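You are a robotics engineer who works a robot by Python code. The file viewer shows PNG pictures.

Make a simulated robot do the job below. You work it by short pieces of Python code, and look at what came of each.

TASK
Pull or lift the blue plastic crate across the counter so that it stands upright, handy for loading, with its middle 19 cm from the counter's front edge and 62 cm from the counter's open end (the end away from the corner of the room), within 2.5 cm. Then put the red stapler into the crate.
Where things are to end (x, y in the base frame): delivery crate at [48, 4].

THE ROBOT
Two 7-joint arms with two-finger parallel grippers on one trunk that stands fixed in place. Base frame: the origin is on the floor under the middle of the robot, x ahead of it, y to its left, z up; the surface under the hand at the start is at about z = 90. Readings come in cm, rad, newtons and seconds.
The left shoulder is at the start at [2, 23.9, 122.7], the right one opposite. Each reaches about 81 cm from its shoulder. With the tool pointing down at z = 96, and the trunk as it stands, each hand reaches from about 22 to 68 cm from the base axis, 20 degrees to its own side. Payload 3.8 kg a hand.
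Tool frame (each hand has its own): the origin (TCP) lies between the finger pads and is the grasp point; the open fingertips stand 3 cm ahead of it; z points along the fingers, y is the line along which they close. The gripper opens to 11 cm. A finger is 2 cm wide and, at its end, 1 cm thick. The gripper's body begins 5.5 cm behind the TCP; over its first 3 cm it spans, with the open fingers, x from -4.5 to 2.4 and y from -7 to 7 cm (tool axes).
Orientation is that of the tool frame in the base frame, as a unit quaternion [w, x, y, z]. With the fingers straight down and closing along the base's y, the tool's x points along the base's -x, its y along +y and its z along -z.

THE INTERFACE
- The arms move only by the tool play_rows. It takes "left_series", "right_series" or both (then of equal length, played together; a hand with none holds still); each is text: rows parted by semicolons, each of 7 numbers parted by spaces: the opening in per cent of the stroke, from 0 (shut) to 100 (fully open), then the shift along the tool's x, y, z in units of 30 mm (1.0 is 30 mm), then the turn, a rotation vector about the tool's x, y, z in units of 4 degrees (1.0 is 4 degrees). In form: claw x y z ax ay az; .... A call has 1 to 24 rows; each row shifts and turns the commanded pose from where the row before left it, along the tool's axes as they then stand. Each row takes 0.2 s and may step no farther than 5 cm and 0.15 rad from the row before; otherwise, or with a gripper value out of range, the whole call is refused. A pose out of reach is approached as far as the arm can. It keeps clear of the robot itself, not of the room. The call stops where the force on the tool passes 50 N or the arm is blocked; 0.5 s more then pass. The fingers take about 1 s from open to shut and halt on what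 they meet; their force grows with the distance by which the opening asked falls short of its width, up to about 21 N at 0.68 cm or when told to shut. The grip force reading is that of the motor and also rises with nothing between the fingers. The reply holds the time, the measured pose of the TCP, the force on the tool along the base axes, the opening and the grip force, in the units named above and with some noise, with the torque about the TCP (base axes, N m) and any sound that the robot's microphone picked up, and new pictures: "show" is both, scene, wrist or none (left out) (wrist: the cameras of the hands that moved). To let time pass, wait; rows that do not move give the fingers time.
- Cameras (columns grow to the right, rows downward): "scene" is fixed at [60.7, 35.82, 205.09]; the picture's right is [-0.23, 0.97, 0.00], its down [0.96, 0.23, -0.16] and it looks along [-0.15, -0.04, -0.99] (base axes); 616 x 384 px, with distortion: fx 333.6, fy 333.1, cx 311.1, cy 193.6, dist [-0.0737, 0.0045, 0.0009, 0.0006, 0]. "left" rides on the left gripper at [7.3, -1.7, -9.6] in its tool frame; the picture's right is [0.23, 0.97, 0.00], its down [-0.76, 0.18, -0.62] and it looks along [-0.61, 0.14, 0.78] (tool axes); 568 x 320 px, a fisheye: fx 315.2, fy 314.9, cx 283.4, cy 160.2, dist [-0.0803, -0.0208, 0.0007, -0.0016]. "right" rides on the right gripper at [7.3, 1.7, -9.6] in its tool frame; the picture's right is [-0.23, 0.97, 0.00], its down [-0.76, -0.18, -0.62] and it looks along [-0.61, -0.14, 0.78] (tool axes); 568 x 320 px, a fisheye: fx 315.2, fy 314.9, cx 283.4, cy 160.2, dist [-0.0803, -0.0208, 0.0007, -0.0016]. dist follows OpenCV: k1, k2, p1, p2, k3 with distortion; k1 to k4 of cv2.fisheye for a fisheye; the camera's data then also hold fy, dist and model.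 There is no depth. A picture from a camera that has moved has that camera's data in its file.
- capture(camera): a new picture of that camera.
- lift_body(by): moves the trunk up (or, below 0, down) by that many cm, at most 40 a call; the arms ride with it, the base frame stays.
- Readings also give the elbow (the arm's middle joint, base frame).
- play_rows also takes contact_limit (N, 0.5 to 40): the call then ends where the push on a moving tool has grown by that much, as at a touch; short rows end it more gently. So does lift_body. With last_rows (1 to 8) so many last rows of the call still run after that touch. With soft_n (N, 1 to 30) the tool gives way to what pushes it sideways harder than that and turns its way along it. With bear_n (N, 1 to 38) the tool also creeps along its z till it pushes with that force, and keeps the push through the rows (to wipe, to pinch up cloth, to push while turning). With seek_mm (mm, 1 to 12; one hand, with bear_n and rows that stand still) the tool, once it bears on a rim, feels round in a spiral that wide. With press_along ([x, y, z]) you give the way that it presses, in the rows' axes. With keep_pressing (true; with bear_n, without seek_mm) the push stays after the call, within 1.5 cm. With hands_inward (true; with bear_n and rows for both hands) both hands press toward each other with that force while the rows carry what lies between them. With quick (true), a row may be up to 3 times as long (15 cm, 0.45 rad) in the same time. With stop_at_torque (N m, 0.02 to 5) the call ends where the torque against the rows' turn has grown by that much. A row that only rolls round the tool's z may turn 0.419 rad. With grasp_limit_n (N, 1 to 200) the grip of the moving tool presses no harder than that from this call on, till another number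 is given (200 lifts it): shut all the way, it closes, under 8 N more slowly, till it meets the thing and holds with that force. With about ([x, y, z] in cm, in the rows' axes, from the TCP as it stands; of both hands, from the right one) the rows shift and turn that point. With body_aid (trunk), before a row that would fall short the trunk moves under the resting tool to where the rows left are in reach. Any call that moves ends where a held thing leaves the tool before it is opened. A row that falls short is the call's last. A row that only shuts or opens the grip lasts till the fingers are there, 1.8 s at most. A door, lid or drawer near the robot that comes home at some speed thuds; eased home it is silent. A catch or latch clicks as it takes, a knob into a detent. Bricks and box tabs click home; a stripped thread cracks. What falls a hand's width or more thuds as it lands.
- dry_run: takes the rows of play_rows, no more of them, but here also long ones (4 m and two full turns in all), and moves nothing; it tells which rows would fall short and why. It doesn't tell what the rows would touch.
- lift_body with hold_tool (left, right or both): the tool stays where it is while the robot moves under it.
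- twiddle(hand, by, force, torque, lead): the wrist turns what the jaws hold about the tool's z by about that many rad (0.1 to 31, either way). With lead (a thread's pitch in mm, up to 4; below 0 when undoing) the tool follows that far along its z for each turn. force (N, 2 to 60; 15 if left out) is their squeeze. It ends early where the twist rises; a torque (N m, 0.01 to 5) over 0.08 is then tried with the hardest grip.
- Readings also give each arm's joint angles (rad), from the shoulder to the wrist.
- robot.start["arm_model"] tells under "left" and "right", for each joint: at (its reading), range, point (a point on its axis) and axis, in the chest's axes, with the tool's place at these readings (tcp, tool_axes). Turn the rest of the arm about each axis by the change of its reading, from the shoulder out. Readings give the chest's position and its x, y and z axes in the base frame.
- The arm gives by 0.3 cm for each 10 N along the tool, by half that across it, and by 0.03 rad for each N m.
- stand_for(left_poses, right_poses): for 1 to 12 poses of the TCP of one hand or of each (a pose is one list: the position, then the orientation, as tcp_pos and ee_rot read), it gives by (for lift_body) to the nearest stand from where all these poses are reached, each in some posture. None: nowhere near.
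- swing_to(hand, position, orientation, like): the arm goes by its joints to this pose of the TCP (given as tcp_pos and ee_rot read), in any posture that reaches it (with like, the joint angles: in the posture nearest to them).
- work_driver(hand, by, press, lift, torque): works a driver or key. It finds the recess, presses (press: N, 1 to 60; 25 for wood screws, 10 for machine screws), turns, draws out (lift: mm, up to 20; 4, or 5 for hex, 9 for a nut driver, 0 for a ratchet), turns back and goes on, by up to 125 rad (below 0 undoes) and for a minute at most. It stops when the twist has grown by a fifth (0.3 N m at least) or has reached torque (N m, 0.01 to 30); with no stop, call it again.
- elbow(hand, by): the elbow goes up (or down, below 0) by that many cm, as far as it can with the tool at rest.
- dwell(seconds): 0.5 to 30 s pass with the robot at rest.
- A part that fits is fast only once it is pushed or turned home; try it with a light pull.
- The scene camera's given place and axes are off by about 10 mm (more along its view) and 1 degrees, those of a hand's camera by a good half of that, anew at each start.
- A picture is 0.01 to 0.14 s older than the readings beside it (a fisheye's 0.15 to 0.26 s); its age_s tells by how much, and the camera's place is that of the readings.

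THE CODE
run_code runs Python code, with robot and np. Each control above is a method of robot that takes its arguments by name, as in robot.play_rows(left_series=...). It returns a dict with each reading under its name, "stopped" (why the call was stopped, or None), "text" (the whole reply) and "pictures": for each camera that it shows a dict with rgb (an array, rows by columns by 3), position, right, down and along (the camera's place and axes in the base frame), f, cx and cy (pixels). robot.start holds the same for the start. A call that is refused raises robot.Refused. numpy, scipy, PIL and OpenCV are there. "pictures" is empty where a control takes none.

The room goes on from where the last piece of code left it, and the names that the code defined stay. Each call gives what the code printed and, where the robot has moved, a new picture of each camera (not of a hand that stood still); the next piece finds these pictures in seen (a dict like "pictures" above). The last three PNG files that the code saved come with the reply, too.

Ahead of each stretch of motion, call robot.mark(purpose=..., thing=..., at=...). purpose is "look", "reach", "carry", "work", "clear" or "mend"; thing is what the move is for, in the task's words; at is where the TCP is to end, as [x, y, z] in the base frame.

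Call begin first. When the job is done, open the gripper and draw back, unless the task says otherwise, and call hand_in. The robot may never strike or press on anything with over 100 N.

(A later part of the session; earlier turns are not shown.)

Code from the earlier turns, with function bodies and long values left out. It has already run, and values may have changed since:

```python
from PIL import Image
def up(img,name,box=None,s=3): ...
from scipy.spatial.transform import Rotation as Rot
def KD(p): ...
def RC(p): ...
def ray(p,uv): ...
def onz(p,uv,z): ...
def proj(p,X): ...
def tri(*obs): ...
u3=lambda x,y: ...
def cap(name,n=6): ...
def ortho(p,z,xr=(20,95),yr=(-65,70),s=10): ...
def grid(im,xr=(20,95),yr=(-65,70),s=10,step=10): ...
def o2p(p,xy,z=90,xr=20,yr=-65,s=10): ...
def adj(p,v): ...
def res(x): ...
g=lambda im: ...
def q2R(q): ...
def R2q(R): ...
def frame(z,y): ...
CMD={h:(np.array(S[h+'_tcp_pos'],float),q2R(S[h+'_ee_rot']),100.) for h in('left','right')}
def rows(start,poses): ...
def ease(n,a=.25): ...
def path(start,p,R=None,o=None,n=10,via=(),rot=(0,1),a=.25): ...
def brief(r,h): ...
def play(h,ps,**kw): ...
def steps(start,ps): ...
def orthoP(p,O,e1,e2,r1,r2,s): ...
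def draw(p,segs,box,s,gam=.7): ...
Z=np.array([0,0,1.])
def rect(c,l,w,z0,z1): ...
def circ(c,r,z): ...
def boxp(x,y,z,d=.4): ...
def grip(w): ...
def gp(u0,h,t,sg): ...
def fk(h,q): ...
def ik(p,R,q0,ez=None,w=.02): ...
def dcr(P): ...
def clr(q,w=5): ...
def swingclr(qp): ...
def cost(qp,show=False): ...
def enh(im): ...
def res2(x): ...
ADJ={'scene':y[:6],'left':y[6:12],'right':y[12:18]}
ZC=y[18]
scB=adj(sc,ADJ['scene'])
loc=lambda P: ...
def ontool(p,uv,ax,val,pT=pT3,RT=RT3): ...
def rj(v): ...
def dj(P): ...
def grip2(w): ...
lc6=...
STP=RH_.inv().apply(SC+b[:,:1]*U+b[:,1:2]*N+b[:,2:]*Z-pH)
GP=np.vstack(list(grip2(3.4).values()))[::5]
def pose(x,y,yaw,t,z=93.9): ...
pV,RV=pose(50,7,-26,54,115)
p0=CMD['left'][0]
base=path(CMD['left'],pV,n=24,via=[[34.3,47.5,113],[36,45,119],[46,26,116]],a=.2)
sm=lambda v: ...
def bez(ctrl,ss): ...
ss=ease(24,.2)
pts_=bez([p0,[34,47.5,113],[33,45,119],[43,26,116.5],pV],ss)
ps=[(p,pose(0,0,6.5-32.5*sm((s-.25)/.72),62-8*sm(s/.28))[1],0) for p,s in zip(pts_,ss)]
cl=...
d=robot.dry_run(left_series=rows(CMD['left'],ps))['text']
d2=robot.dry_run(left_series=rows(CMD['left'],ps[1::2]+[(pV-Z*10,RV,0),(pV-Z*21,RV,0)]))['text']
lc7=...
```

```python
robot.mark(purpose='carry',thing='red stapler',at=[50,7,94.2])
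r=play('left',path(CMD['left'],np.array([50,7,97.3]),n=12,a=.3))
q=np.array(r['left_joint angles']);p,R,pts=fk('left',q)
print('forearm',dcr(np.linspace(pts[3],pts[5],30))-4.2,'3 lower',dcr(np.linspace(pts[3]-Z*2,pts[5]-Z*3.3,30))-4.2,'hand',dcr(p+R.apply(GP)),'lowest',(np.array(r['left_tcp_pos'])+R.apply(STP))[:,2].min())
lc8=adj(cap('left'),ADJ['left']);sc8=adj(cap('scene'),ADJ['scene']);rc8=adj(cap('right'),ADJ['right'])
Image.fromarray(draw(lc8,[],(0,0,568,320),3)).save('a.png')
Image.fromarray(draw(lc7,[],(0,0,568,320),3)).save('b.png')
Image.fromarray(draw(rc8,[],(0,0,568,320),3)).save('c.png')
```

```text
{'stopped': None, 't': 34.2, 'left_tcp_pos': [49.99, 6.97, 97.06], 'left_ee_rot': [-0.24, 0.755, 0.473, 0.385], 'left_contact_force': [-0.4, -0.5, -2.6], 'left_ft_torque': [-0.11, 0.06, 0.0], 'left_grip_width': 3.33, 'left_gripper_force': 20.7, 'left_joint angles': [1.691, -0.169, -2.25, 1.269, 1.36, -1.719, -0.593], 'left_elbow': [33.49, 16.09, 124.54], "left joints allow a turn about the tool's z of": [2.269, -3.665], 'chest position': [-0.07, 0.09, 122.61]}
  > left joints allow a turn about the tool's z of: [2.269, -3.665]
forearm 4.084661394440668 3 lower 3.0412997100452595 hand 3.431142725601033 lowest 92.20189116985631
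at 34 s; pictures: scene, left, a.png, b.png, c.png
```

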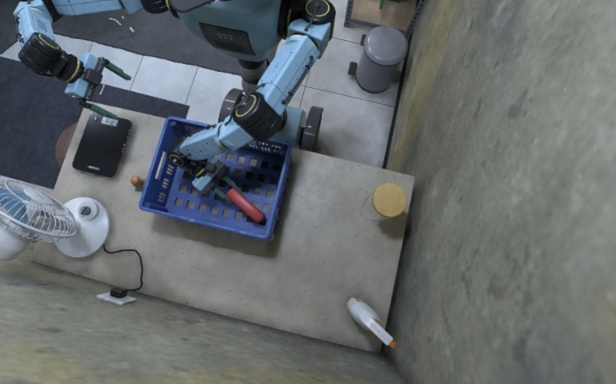

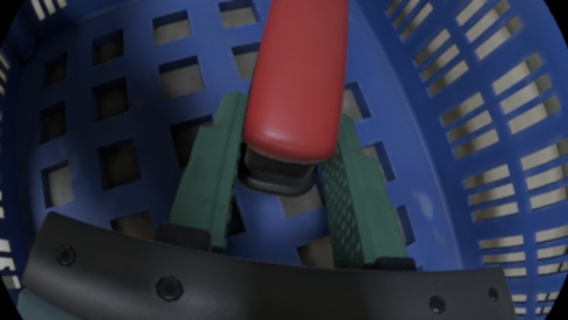

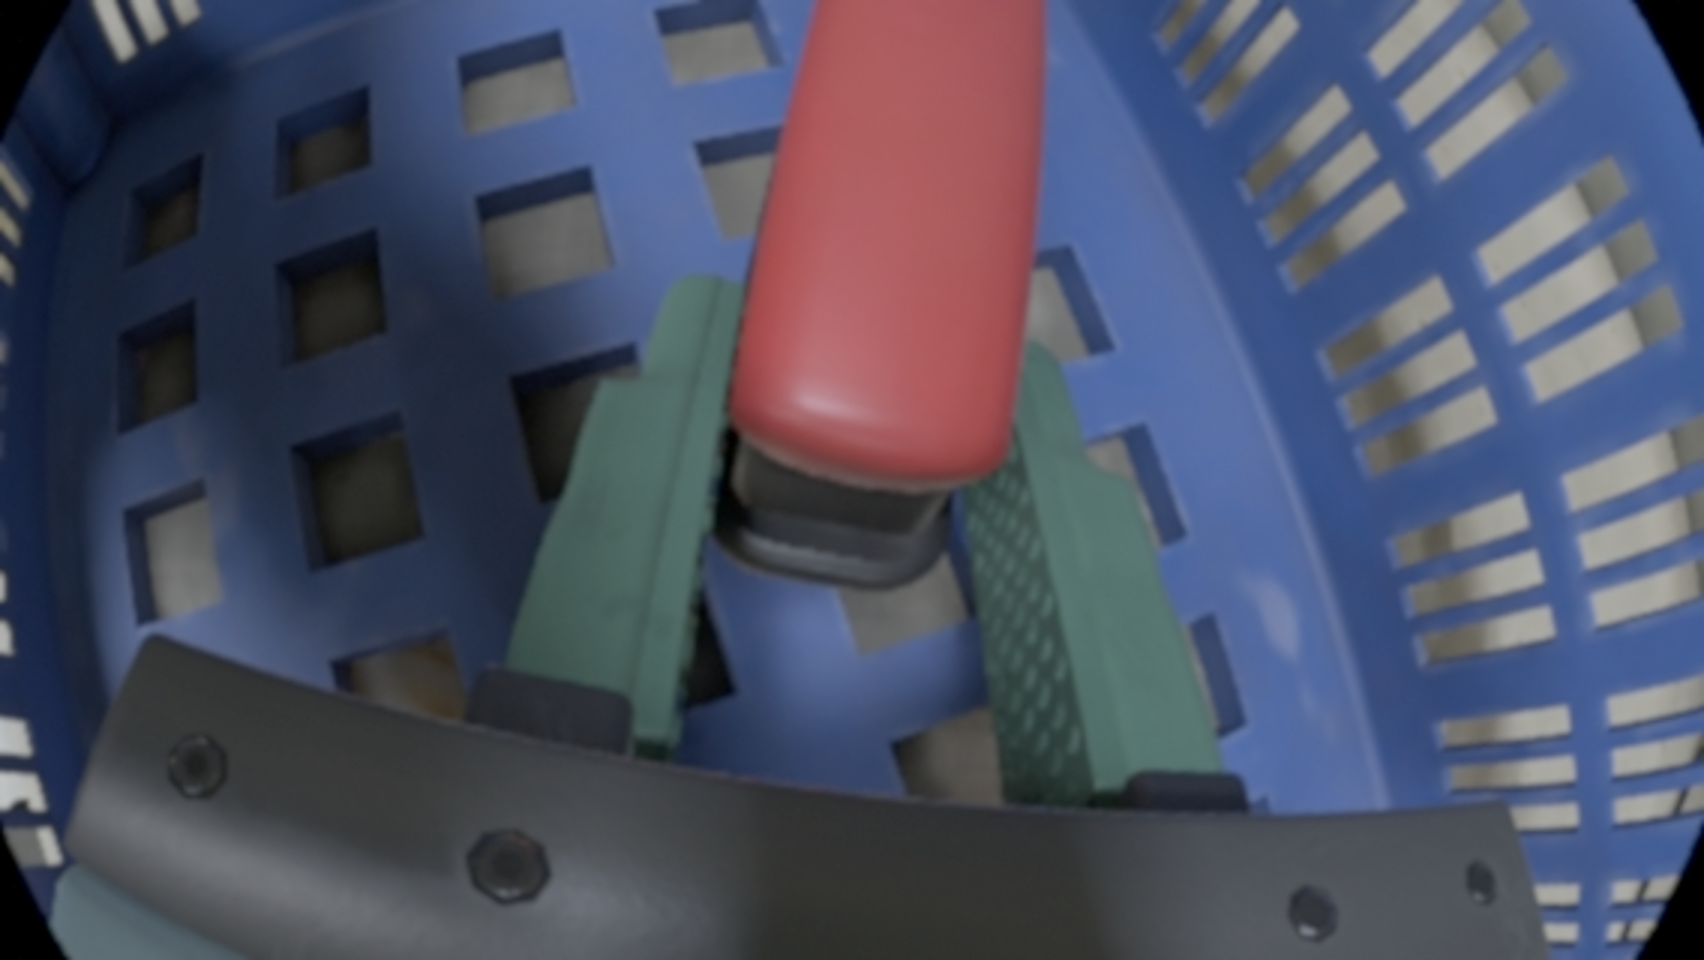

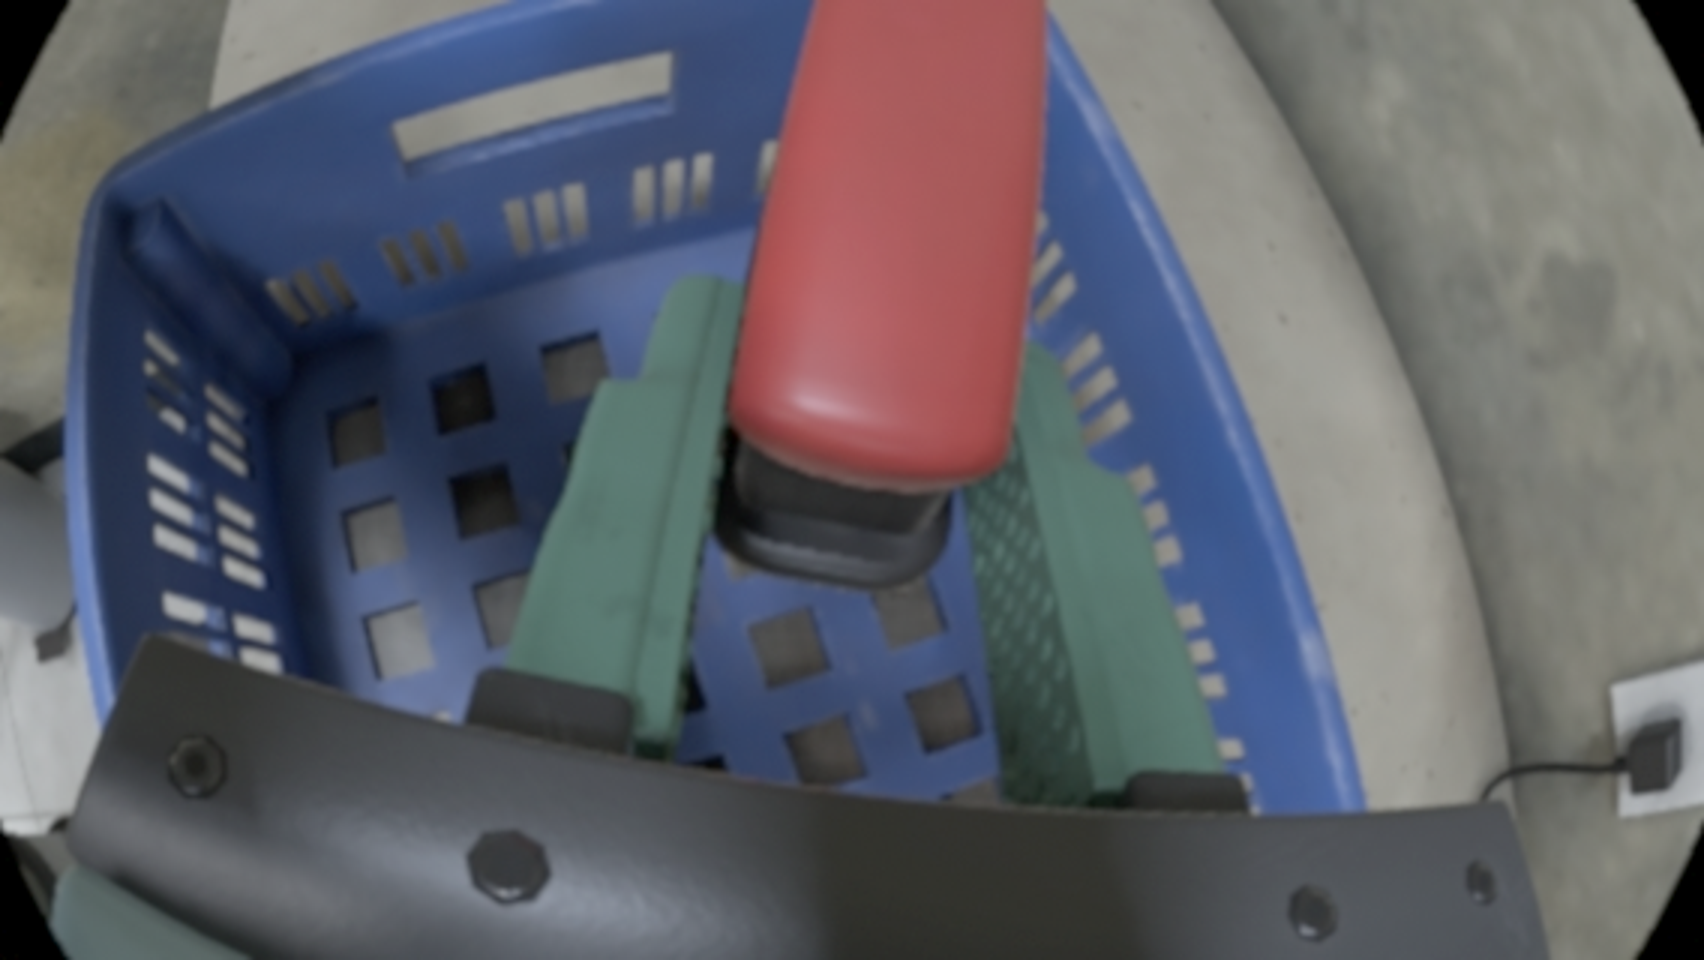

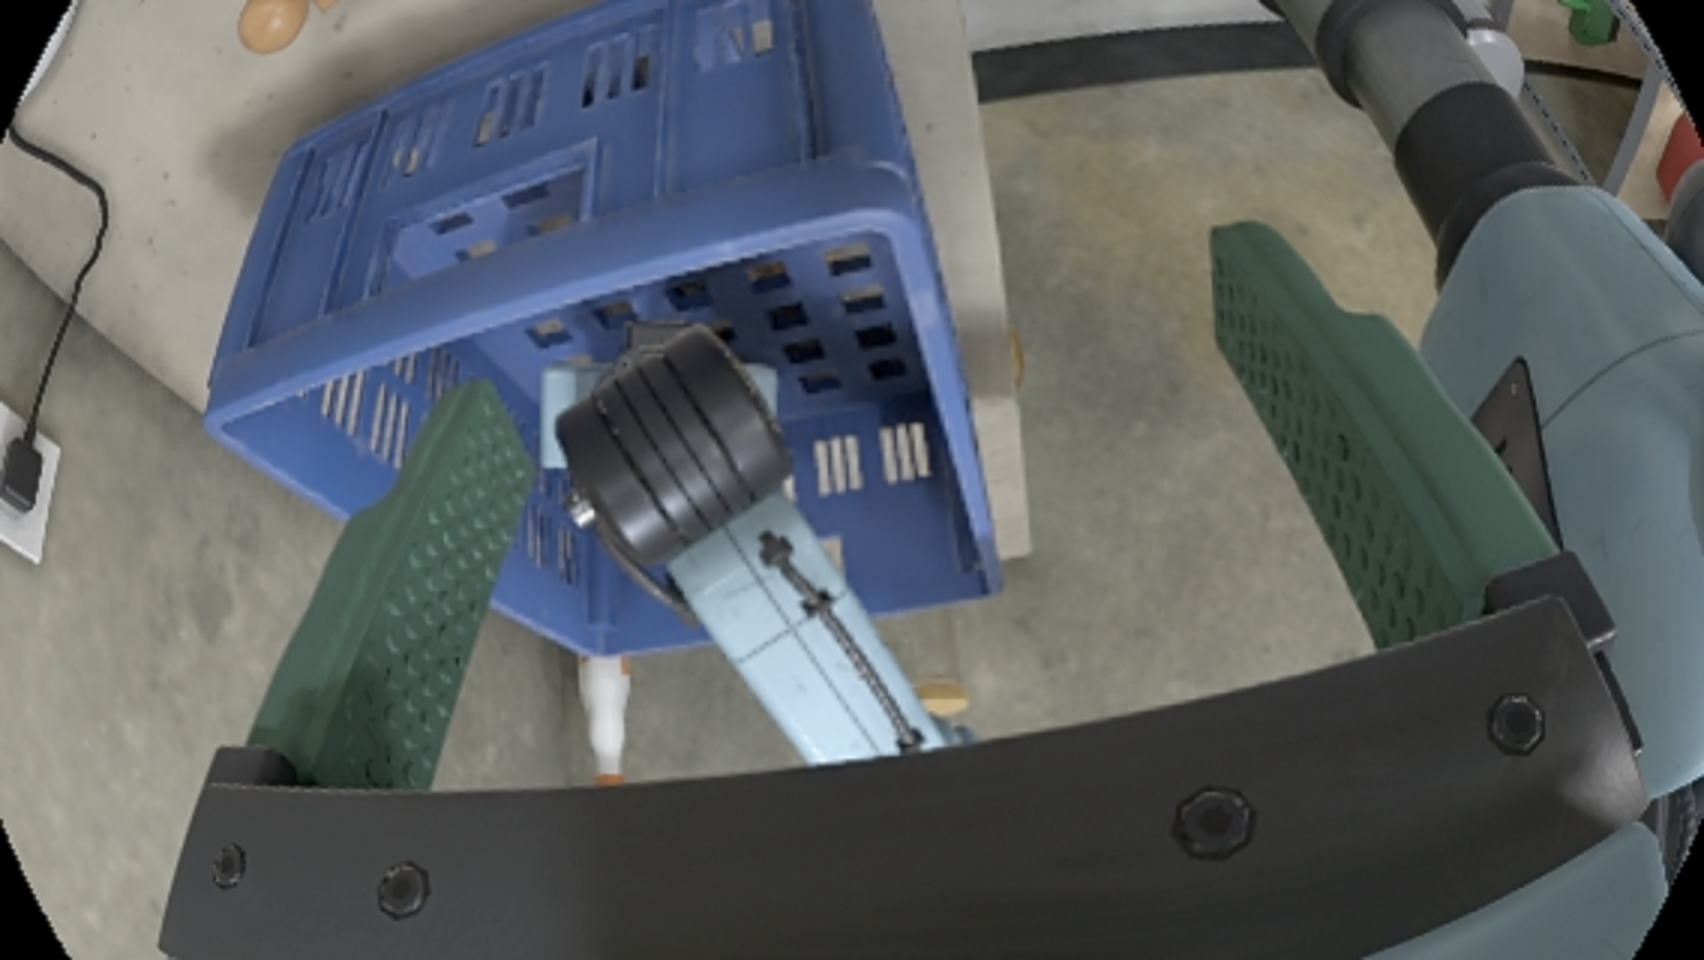

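```python
print(tri((lc7,u3(542,349)),(lc8,u3(459,60))),tri((lc7,u3(328,415)),(lc8,u3(130,195))),tri((lc7,u3(362,616)),(lc8,u3(125,513))))
pD,RD=pose(50.2,7.1,-26,61.3,93.85)
r=play('left',path(CMD['left'],pD,RD,n=9,a=.3),contact_limit=6)
lc9=adj(cap('left'),ADJ['left']);Image.fromarray(draw(lc9,[],(0,0,568,320),3)).save('a.png')
```

```text
(array([45.74, 19.89, 91.56]), [0.12, 0.12]) (array([36.4 , 19.66, 91.73]), [0.09, 0.09]) (array([36.38, 11.54, 91.58]), [0.02, 0.02])
{'stopped': "stopped in row 9 (left hand): the force on the tool changed by as much as was asked; the commanded pose now lies on the row's line, as far along as the tool got", 't': 36.5, 'left_tcp_pos': [49.94, 6.92, 94.35], 'left_ee_rot': [-0.271, 0.728, 0.452, 0.438], 'left_contact_force': [0.5, -1.5, -0.3], 'left_ft_torque': [0.14, -0.09, -0.13], 'left_grip_width': 3.35, 'left_gripper_force': 21.2, 'left_joint angles': [1.566, -0.232, -2.299, 1.159, 1.237, -1.794, -0.59], 'left_elbow': [32.85, 14.09, 120.75], "left joints allow a turn about the tool's z of": [2.443, -3.665], 'chest position': [0.04, -0.0, 122.8]}
  > left joints allow a turn about the tool's z of: [2.443, -3.665]
  > stopped in row 9 (left hand): the force on the tool changed by as much as was asked; the commanded pose now lies on the row's line, as far along as the tool got
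at 37 s; pictures: scene, left, a.png
```

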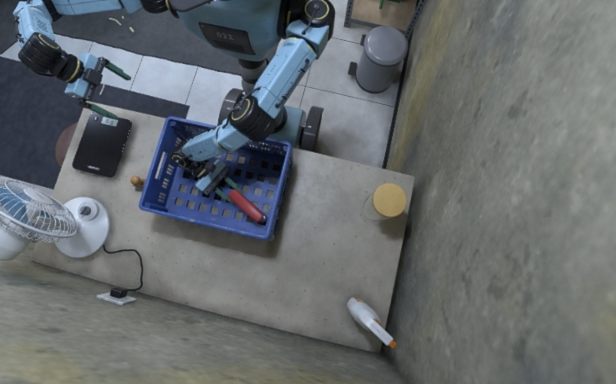

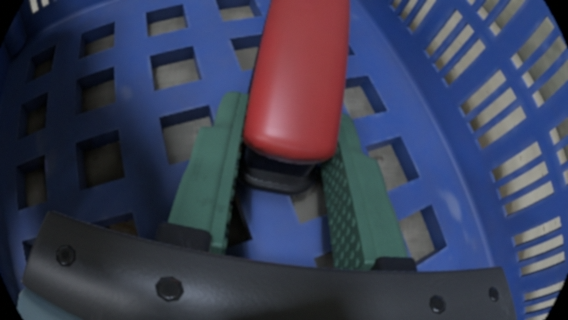

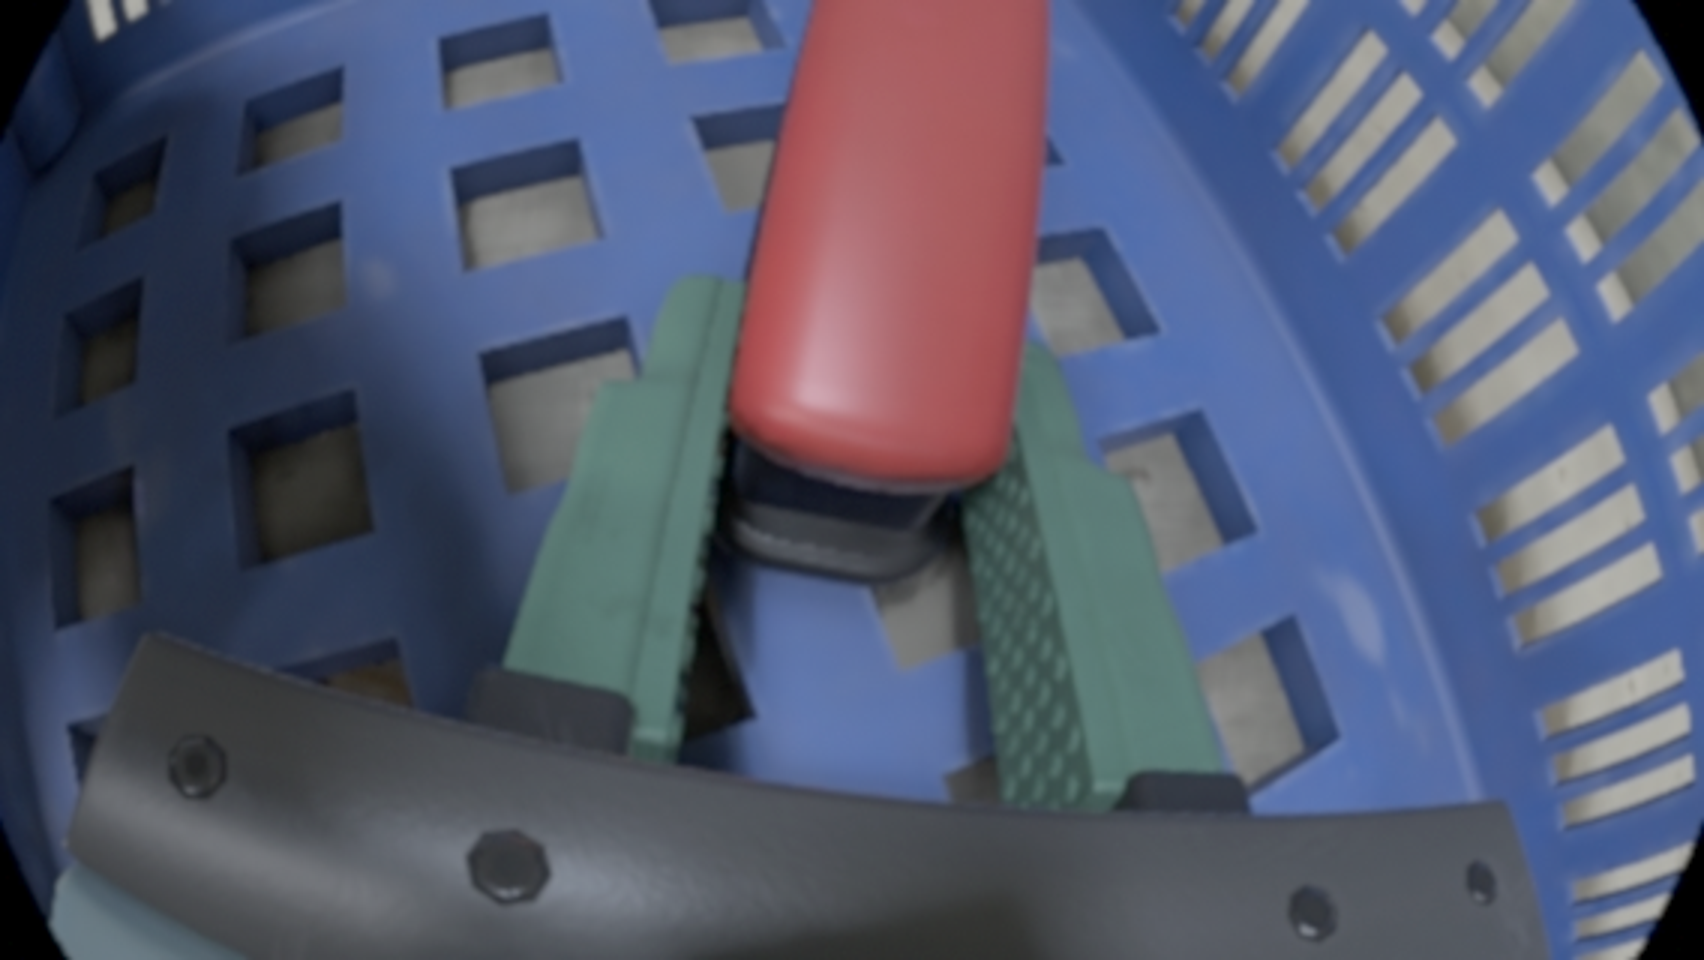

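```python
p0,R0,_=CMD['left'];st=(p0,R0,62.)
pE,RE=pose(44,22,-45,25,122)
ss=ease(16,.25);pts_=bez([p0,p0+Z*14,p0+Z*25+[0,2,0],pE],ss);w=(R0.inv()*RE).as_rotvec()
ps=[st]+[(p,R0*Rot.from_rotvec(w*sm((s-.12)/.88)),62+38*sm((s-.3)/.6)) for p,s in zip(pts_,ss)]
GO=np.vstack(list(grip2(9).values()))[::5]
cl=np.array([dcr(p+R.apply(GO)) for p,R,o in ps]);print(cl.round(1),steps(CMD['left'],ps))
d=robot.dry_run(left_series=rows(CMD['left'],ps))['text'];print(d)
if 'every row' in d and cl.min()>1.2:
    robot.mark(purpose='clear',thing='red stapler',at=pE.tolist())
    r=play('left',ps)
    scF=adj(cap('scene'),ADJ['scene'])
    kw=dict(xr=(24,72),yr=(-26,34),s=20)
    Image.fromarray(grid(ortho(scF,107.1,**kw),step=5,**kw)).save('a.png')
    Image.fromarray(np.vstack([grid(ortho(scB,ZC)),grid(ortho(scF,ZC))])).save('b.png')
```

```text
[ 2.1  2.1  2.1  2.1  2.6  4.6  5.8  6.1  7.   8.7  9.1  9.6 10.1 10.7 11.2 11.4 11.5] (np.float64(2.973149006716531), 0.10191159493896977)
every row is in reach
{'stopped': None, 't': 40.7, 'left_tcp_pos': [44.43, 22.42, 122.0], 'left_ee_rot': [-0.079, 0.902, 0.379, 0.193], 'left_contact_force': [0.3, -0.2, -0.4], 'left_ft_torque': [0.0, -0.01, -0.03], 'left_grip_width': 10.83, 'left_gripper_force': 0.1, 'left_joint angles': [2.169, 0.714, -1.794, 1.894, 1.649, -1.742, -1.251], 'left_elbow': [24.09, 42.49, 136.97], "left joints allow a turn about the tool's z of": [1.745, -4.189], 'chest position': [-0.02, 0.06, 122.68]}
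  > left joints allow a turn about the tool's z of: [1.745, -4.189]
at 41 s; pictures: scene, left, a.png, b.png
```

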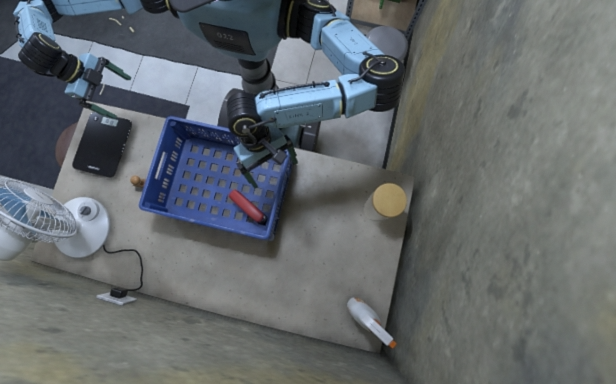

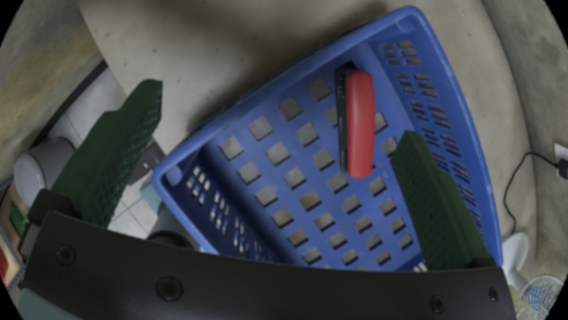

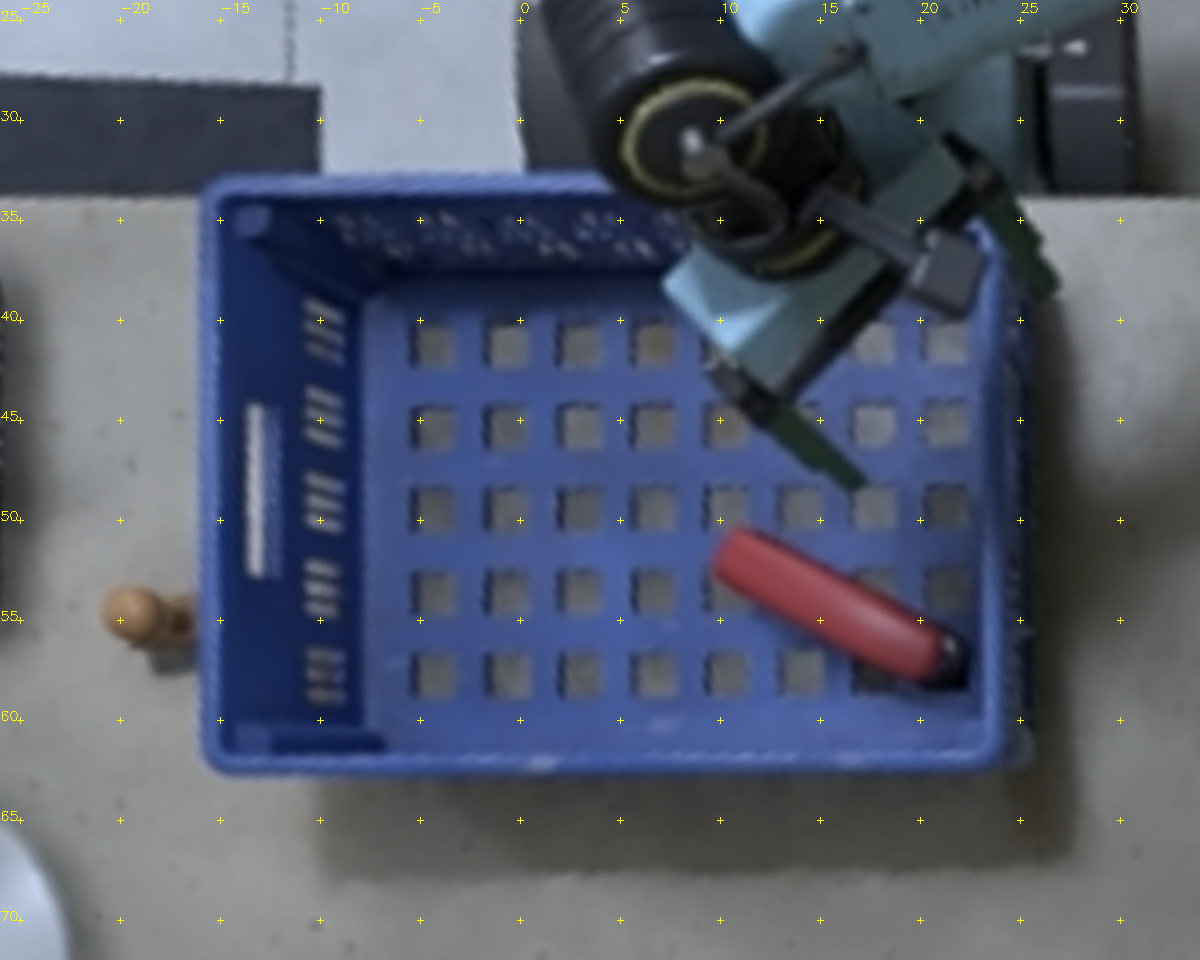

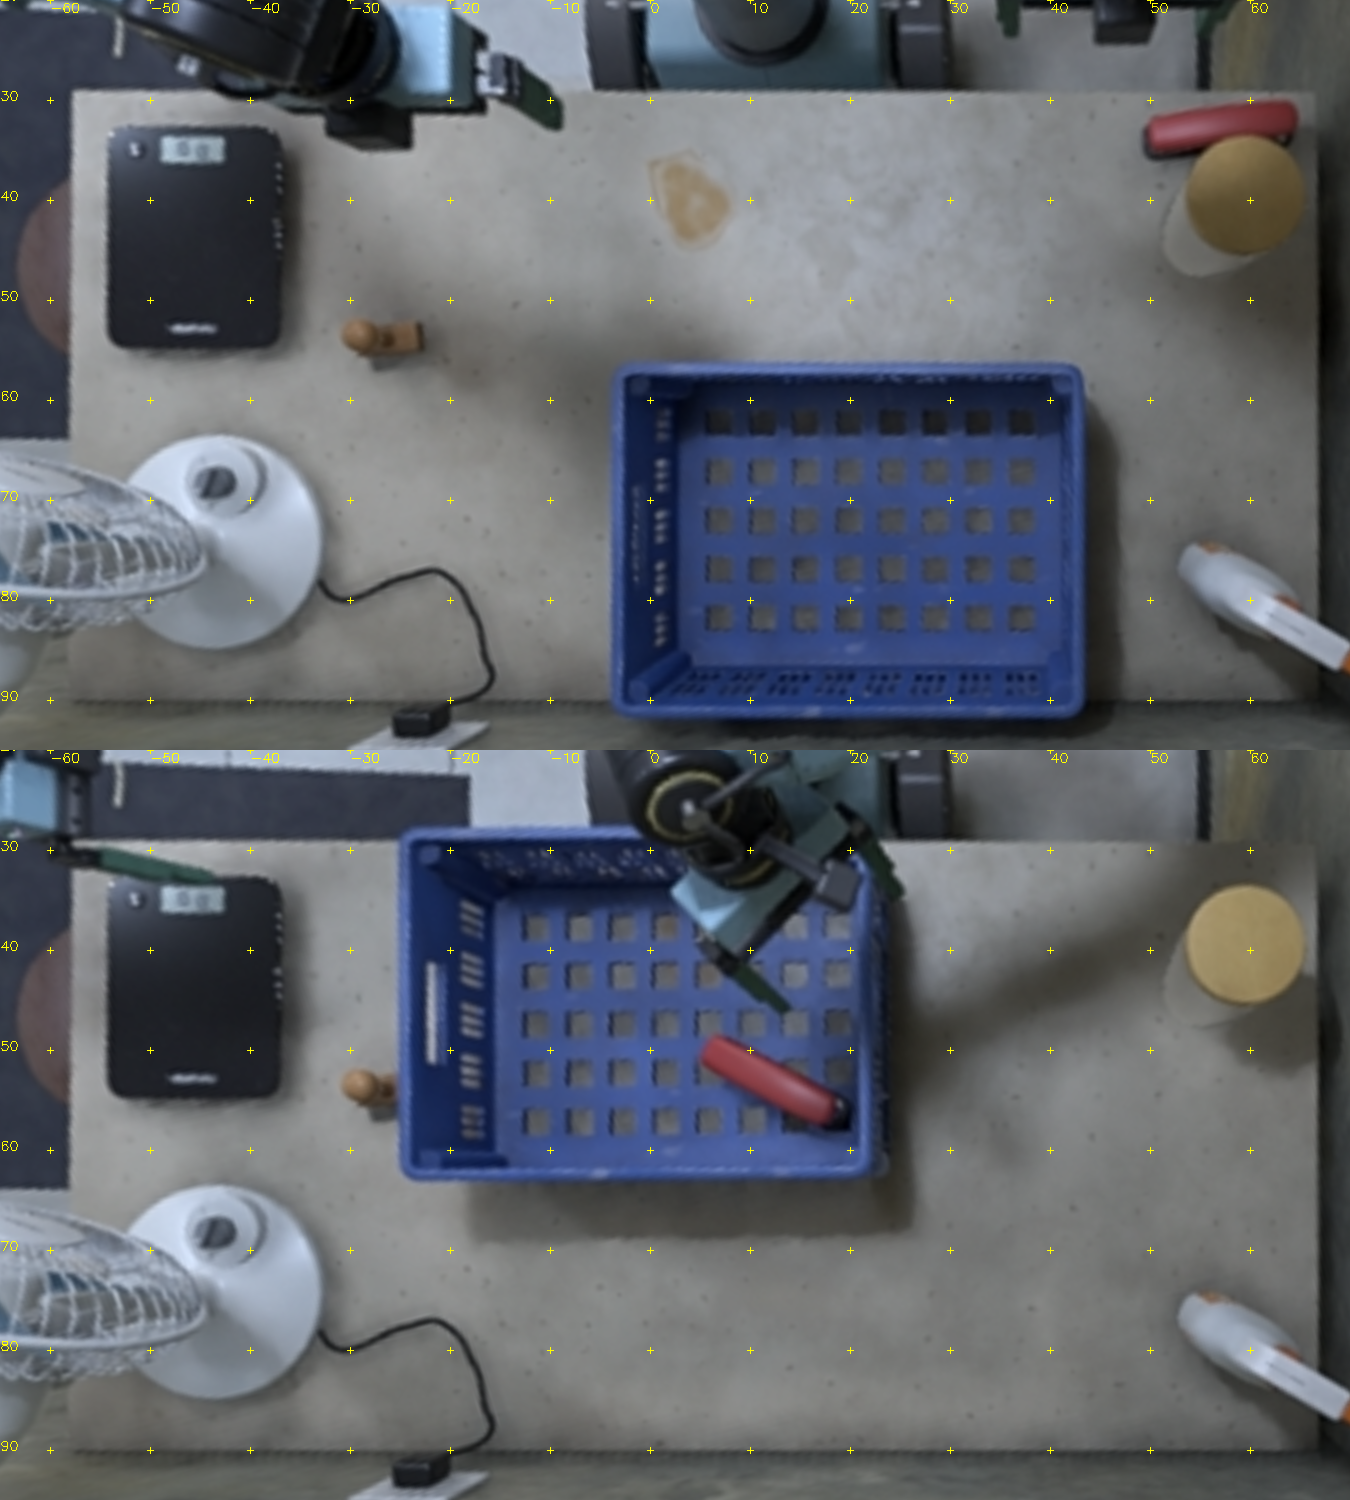

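Request:
hand_in()

```text
Handed in.
```

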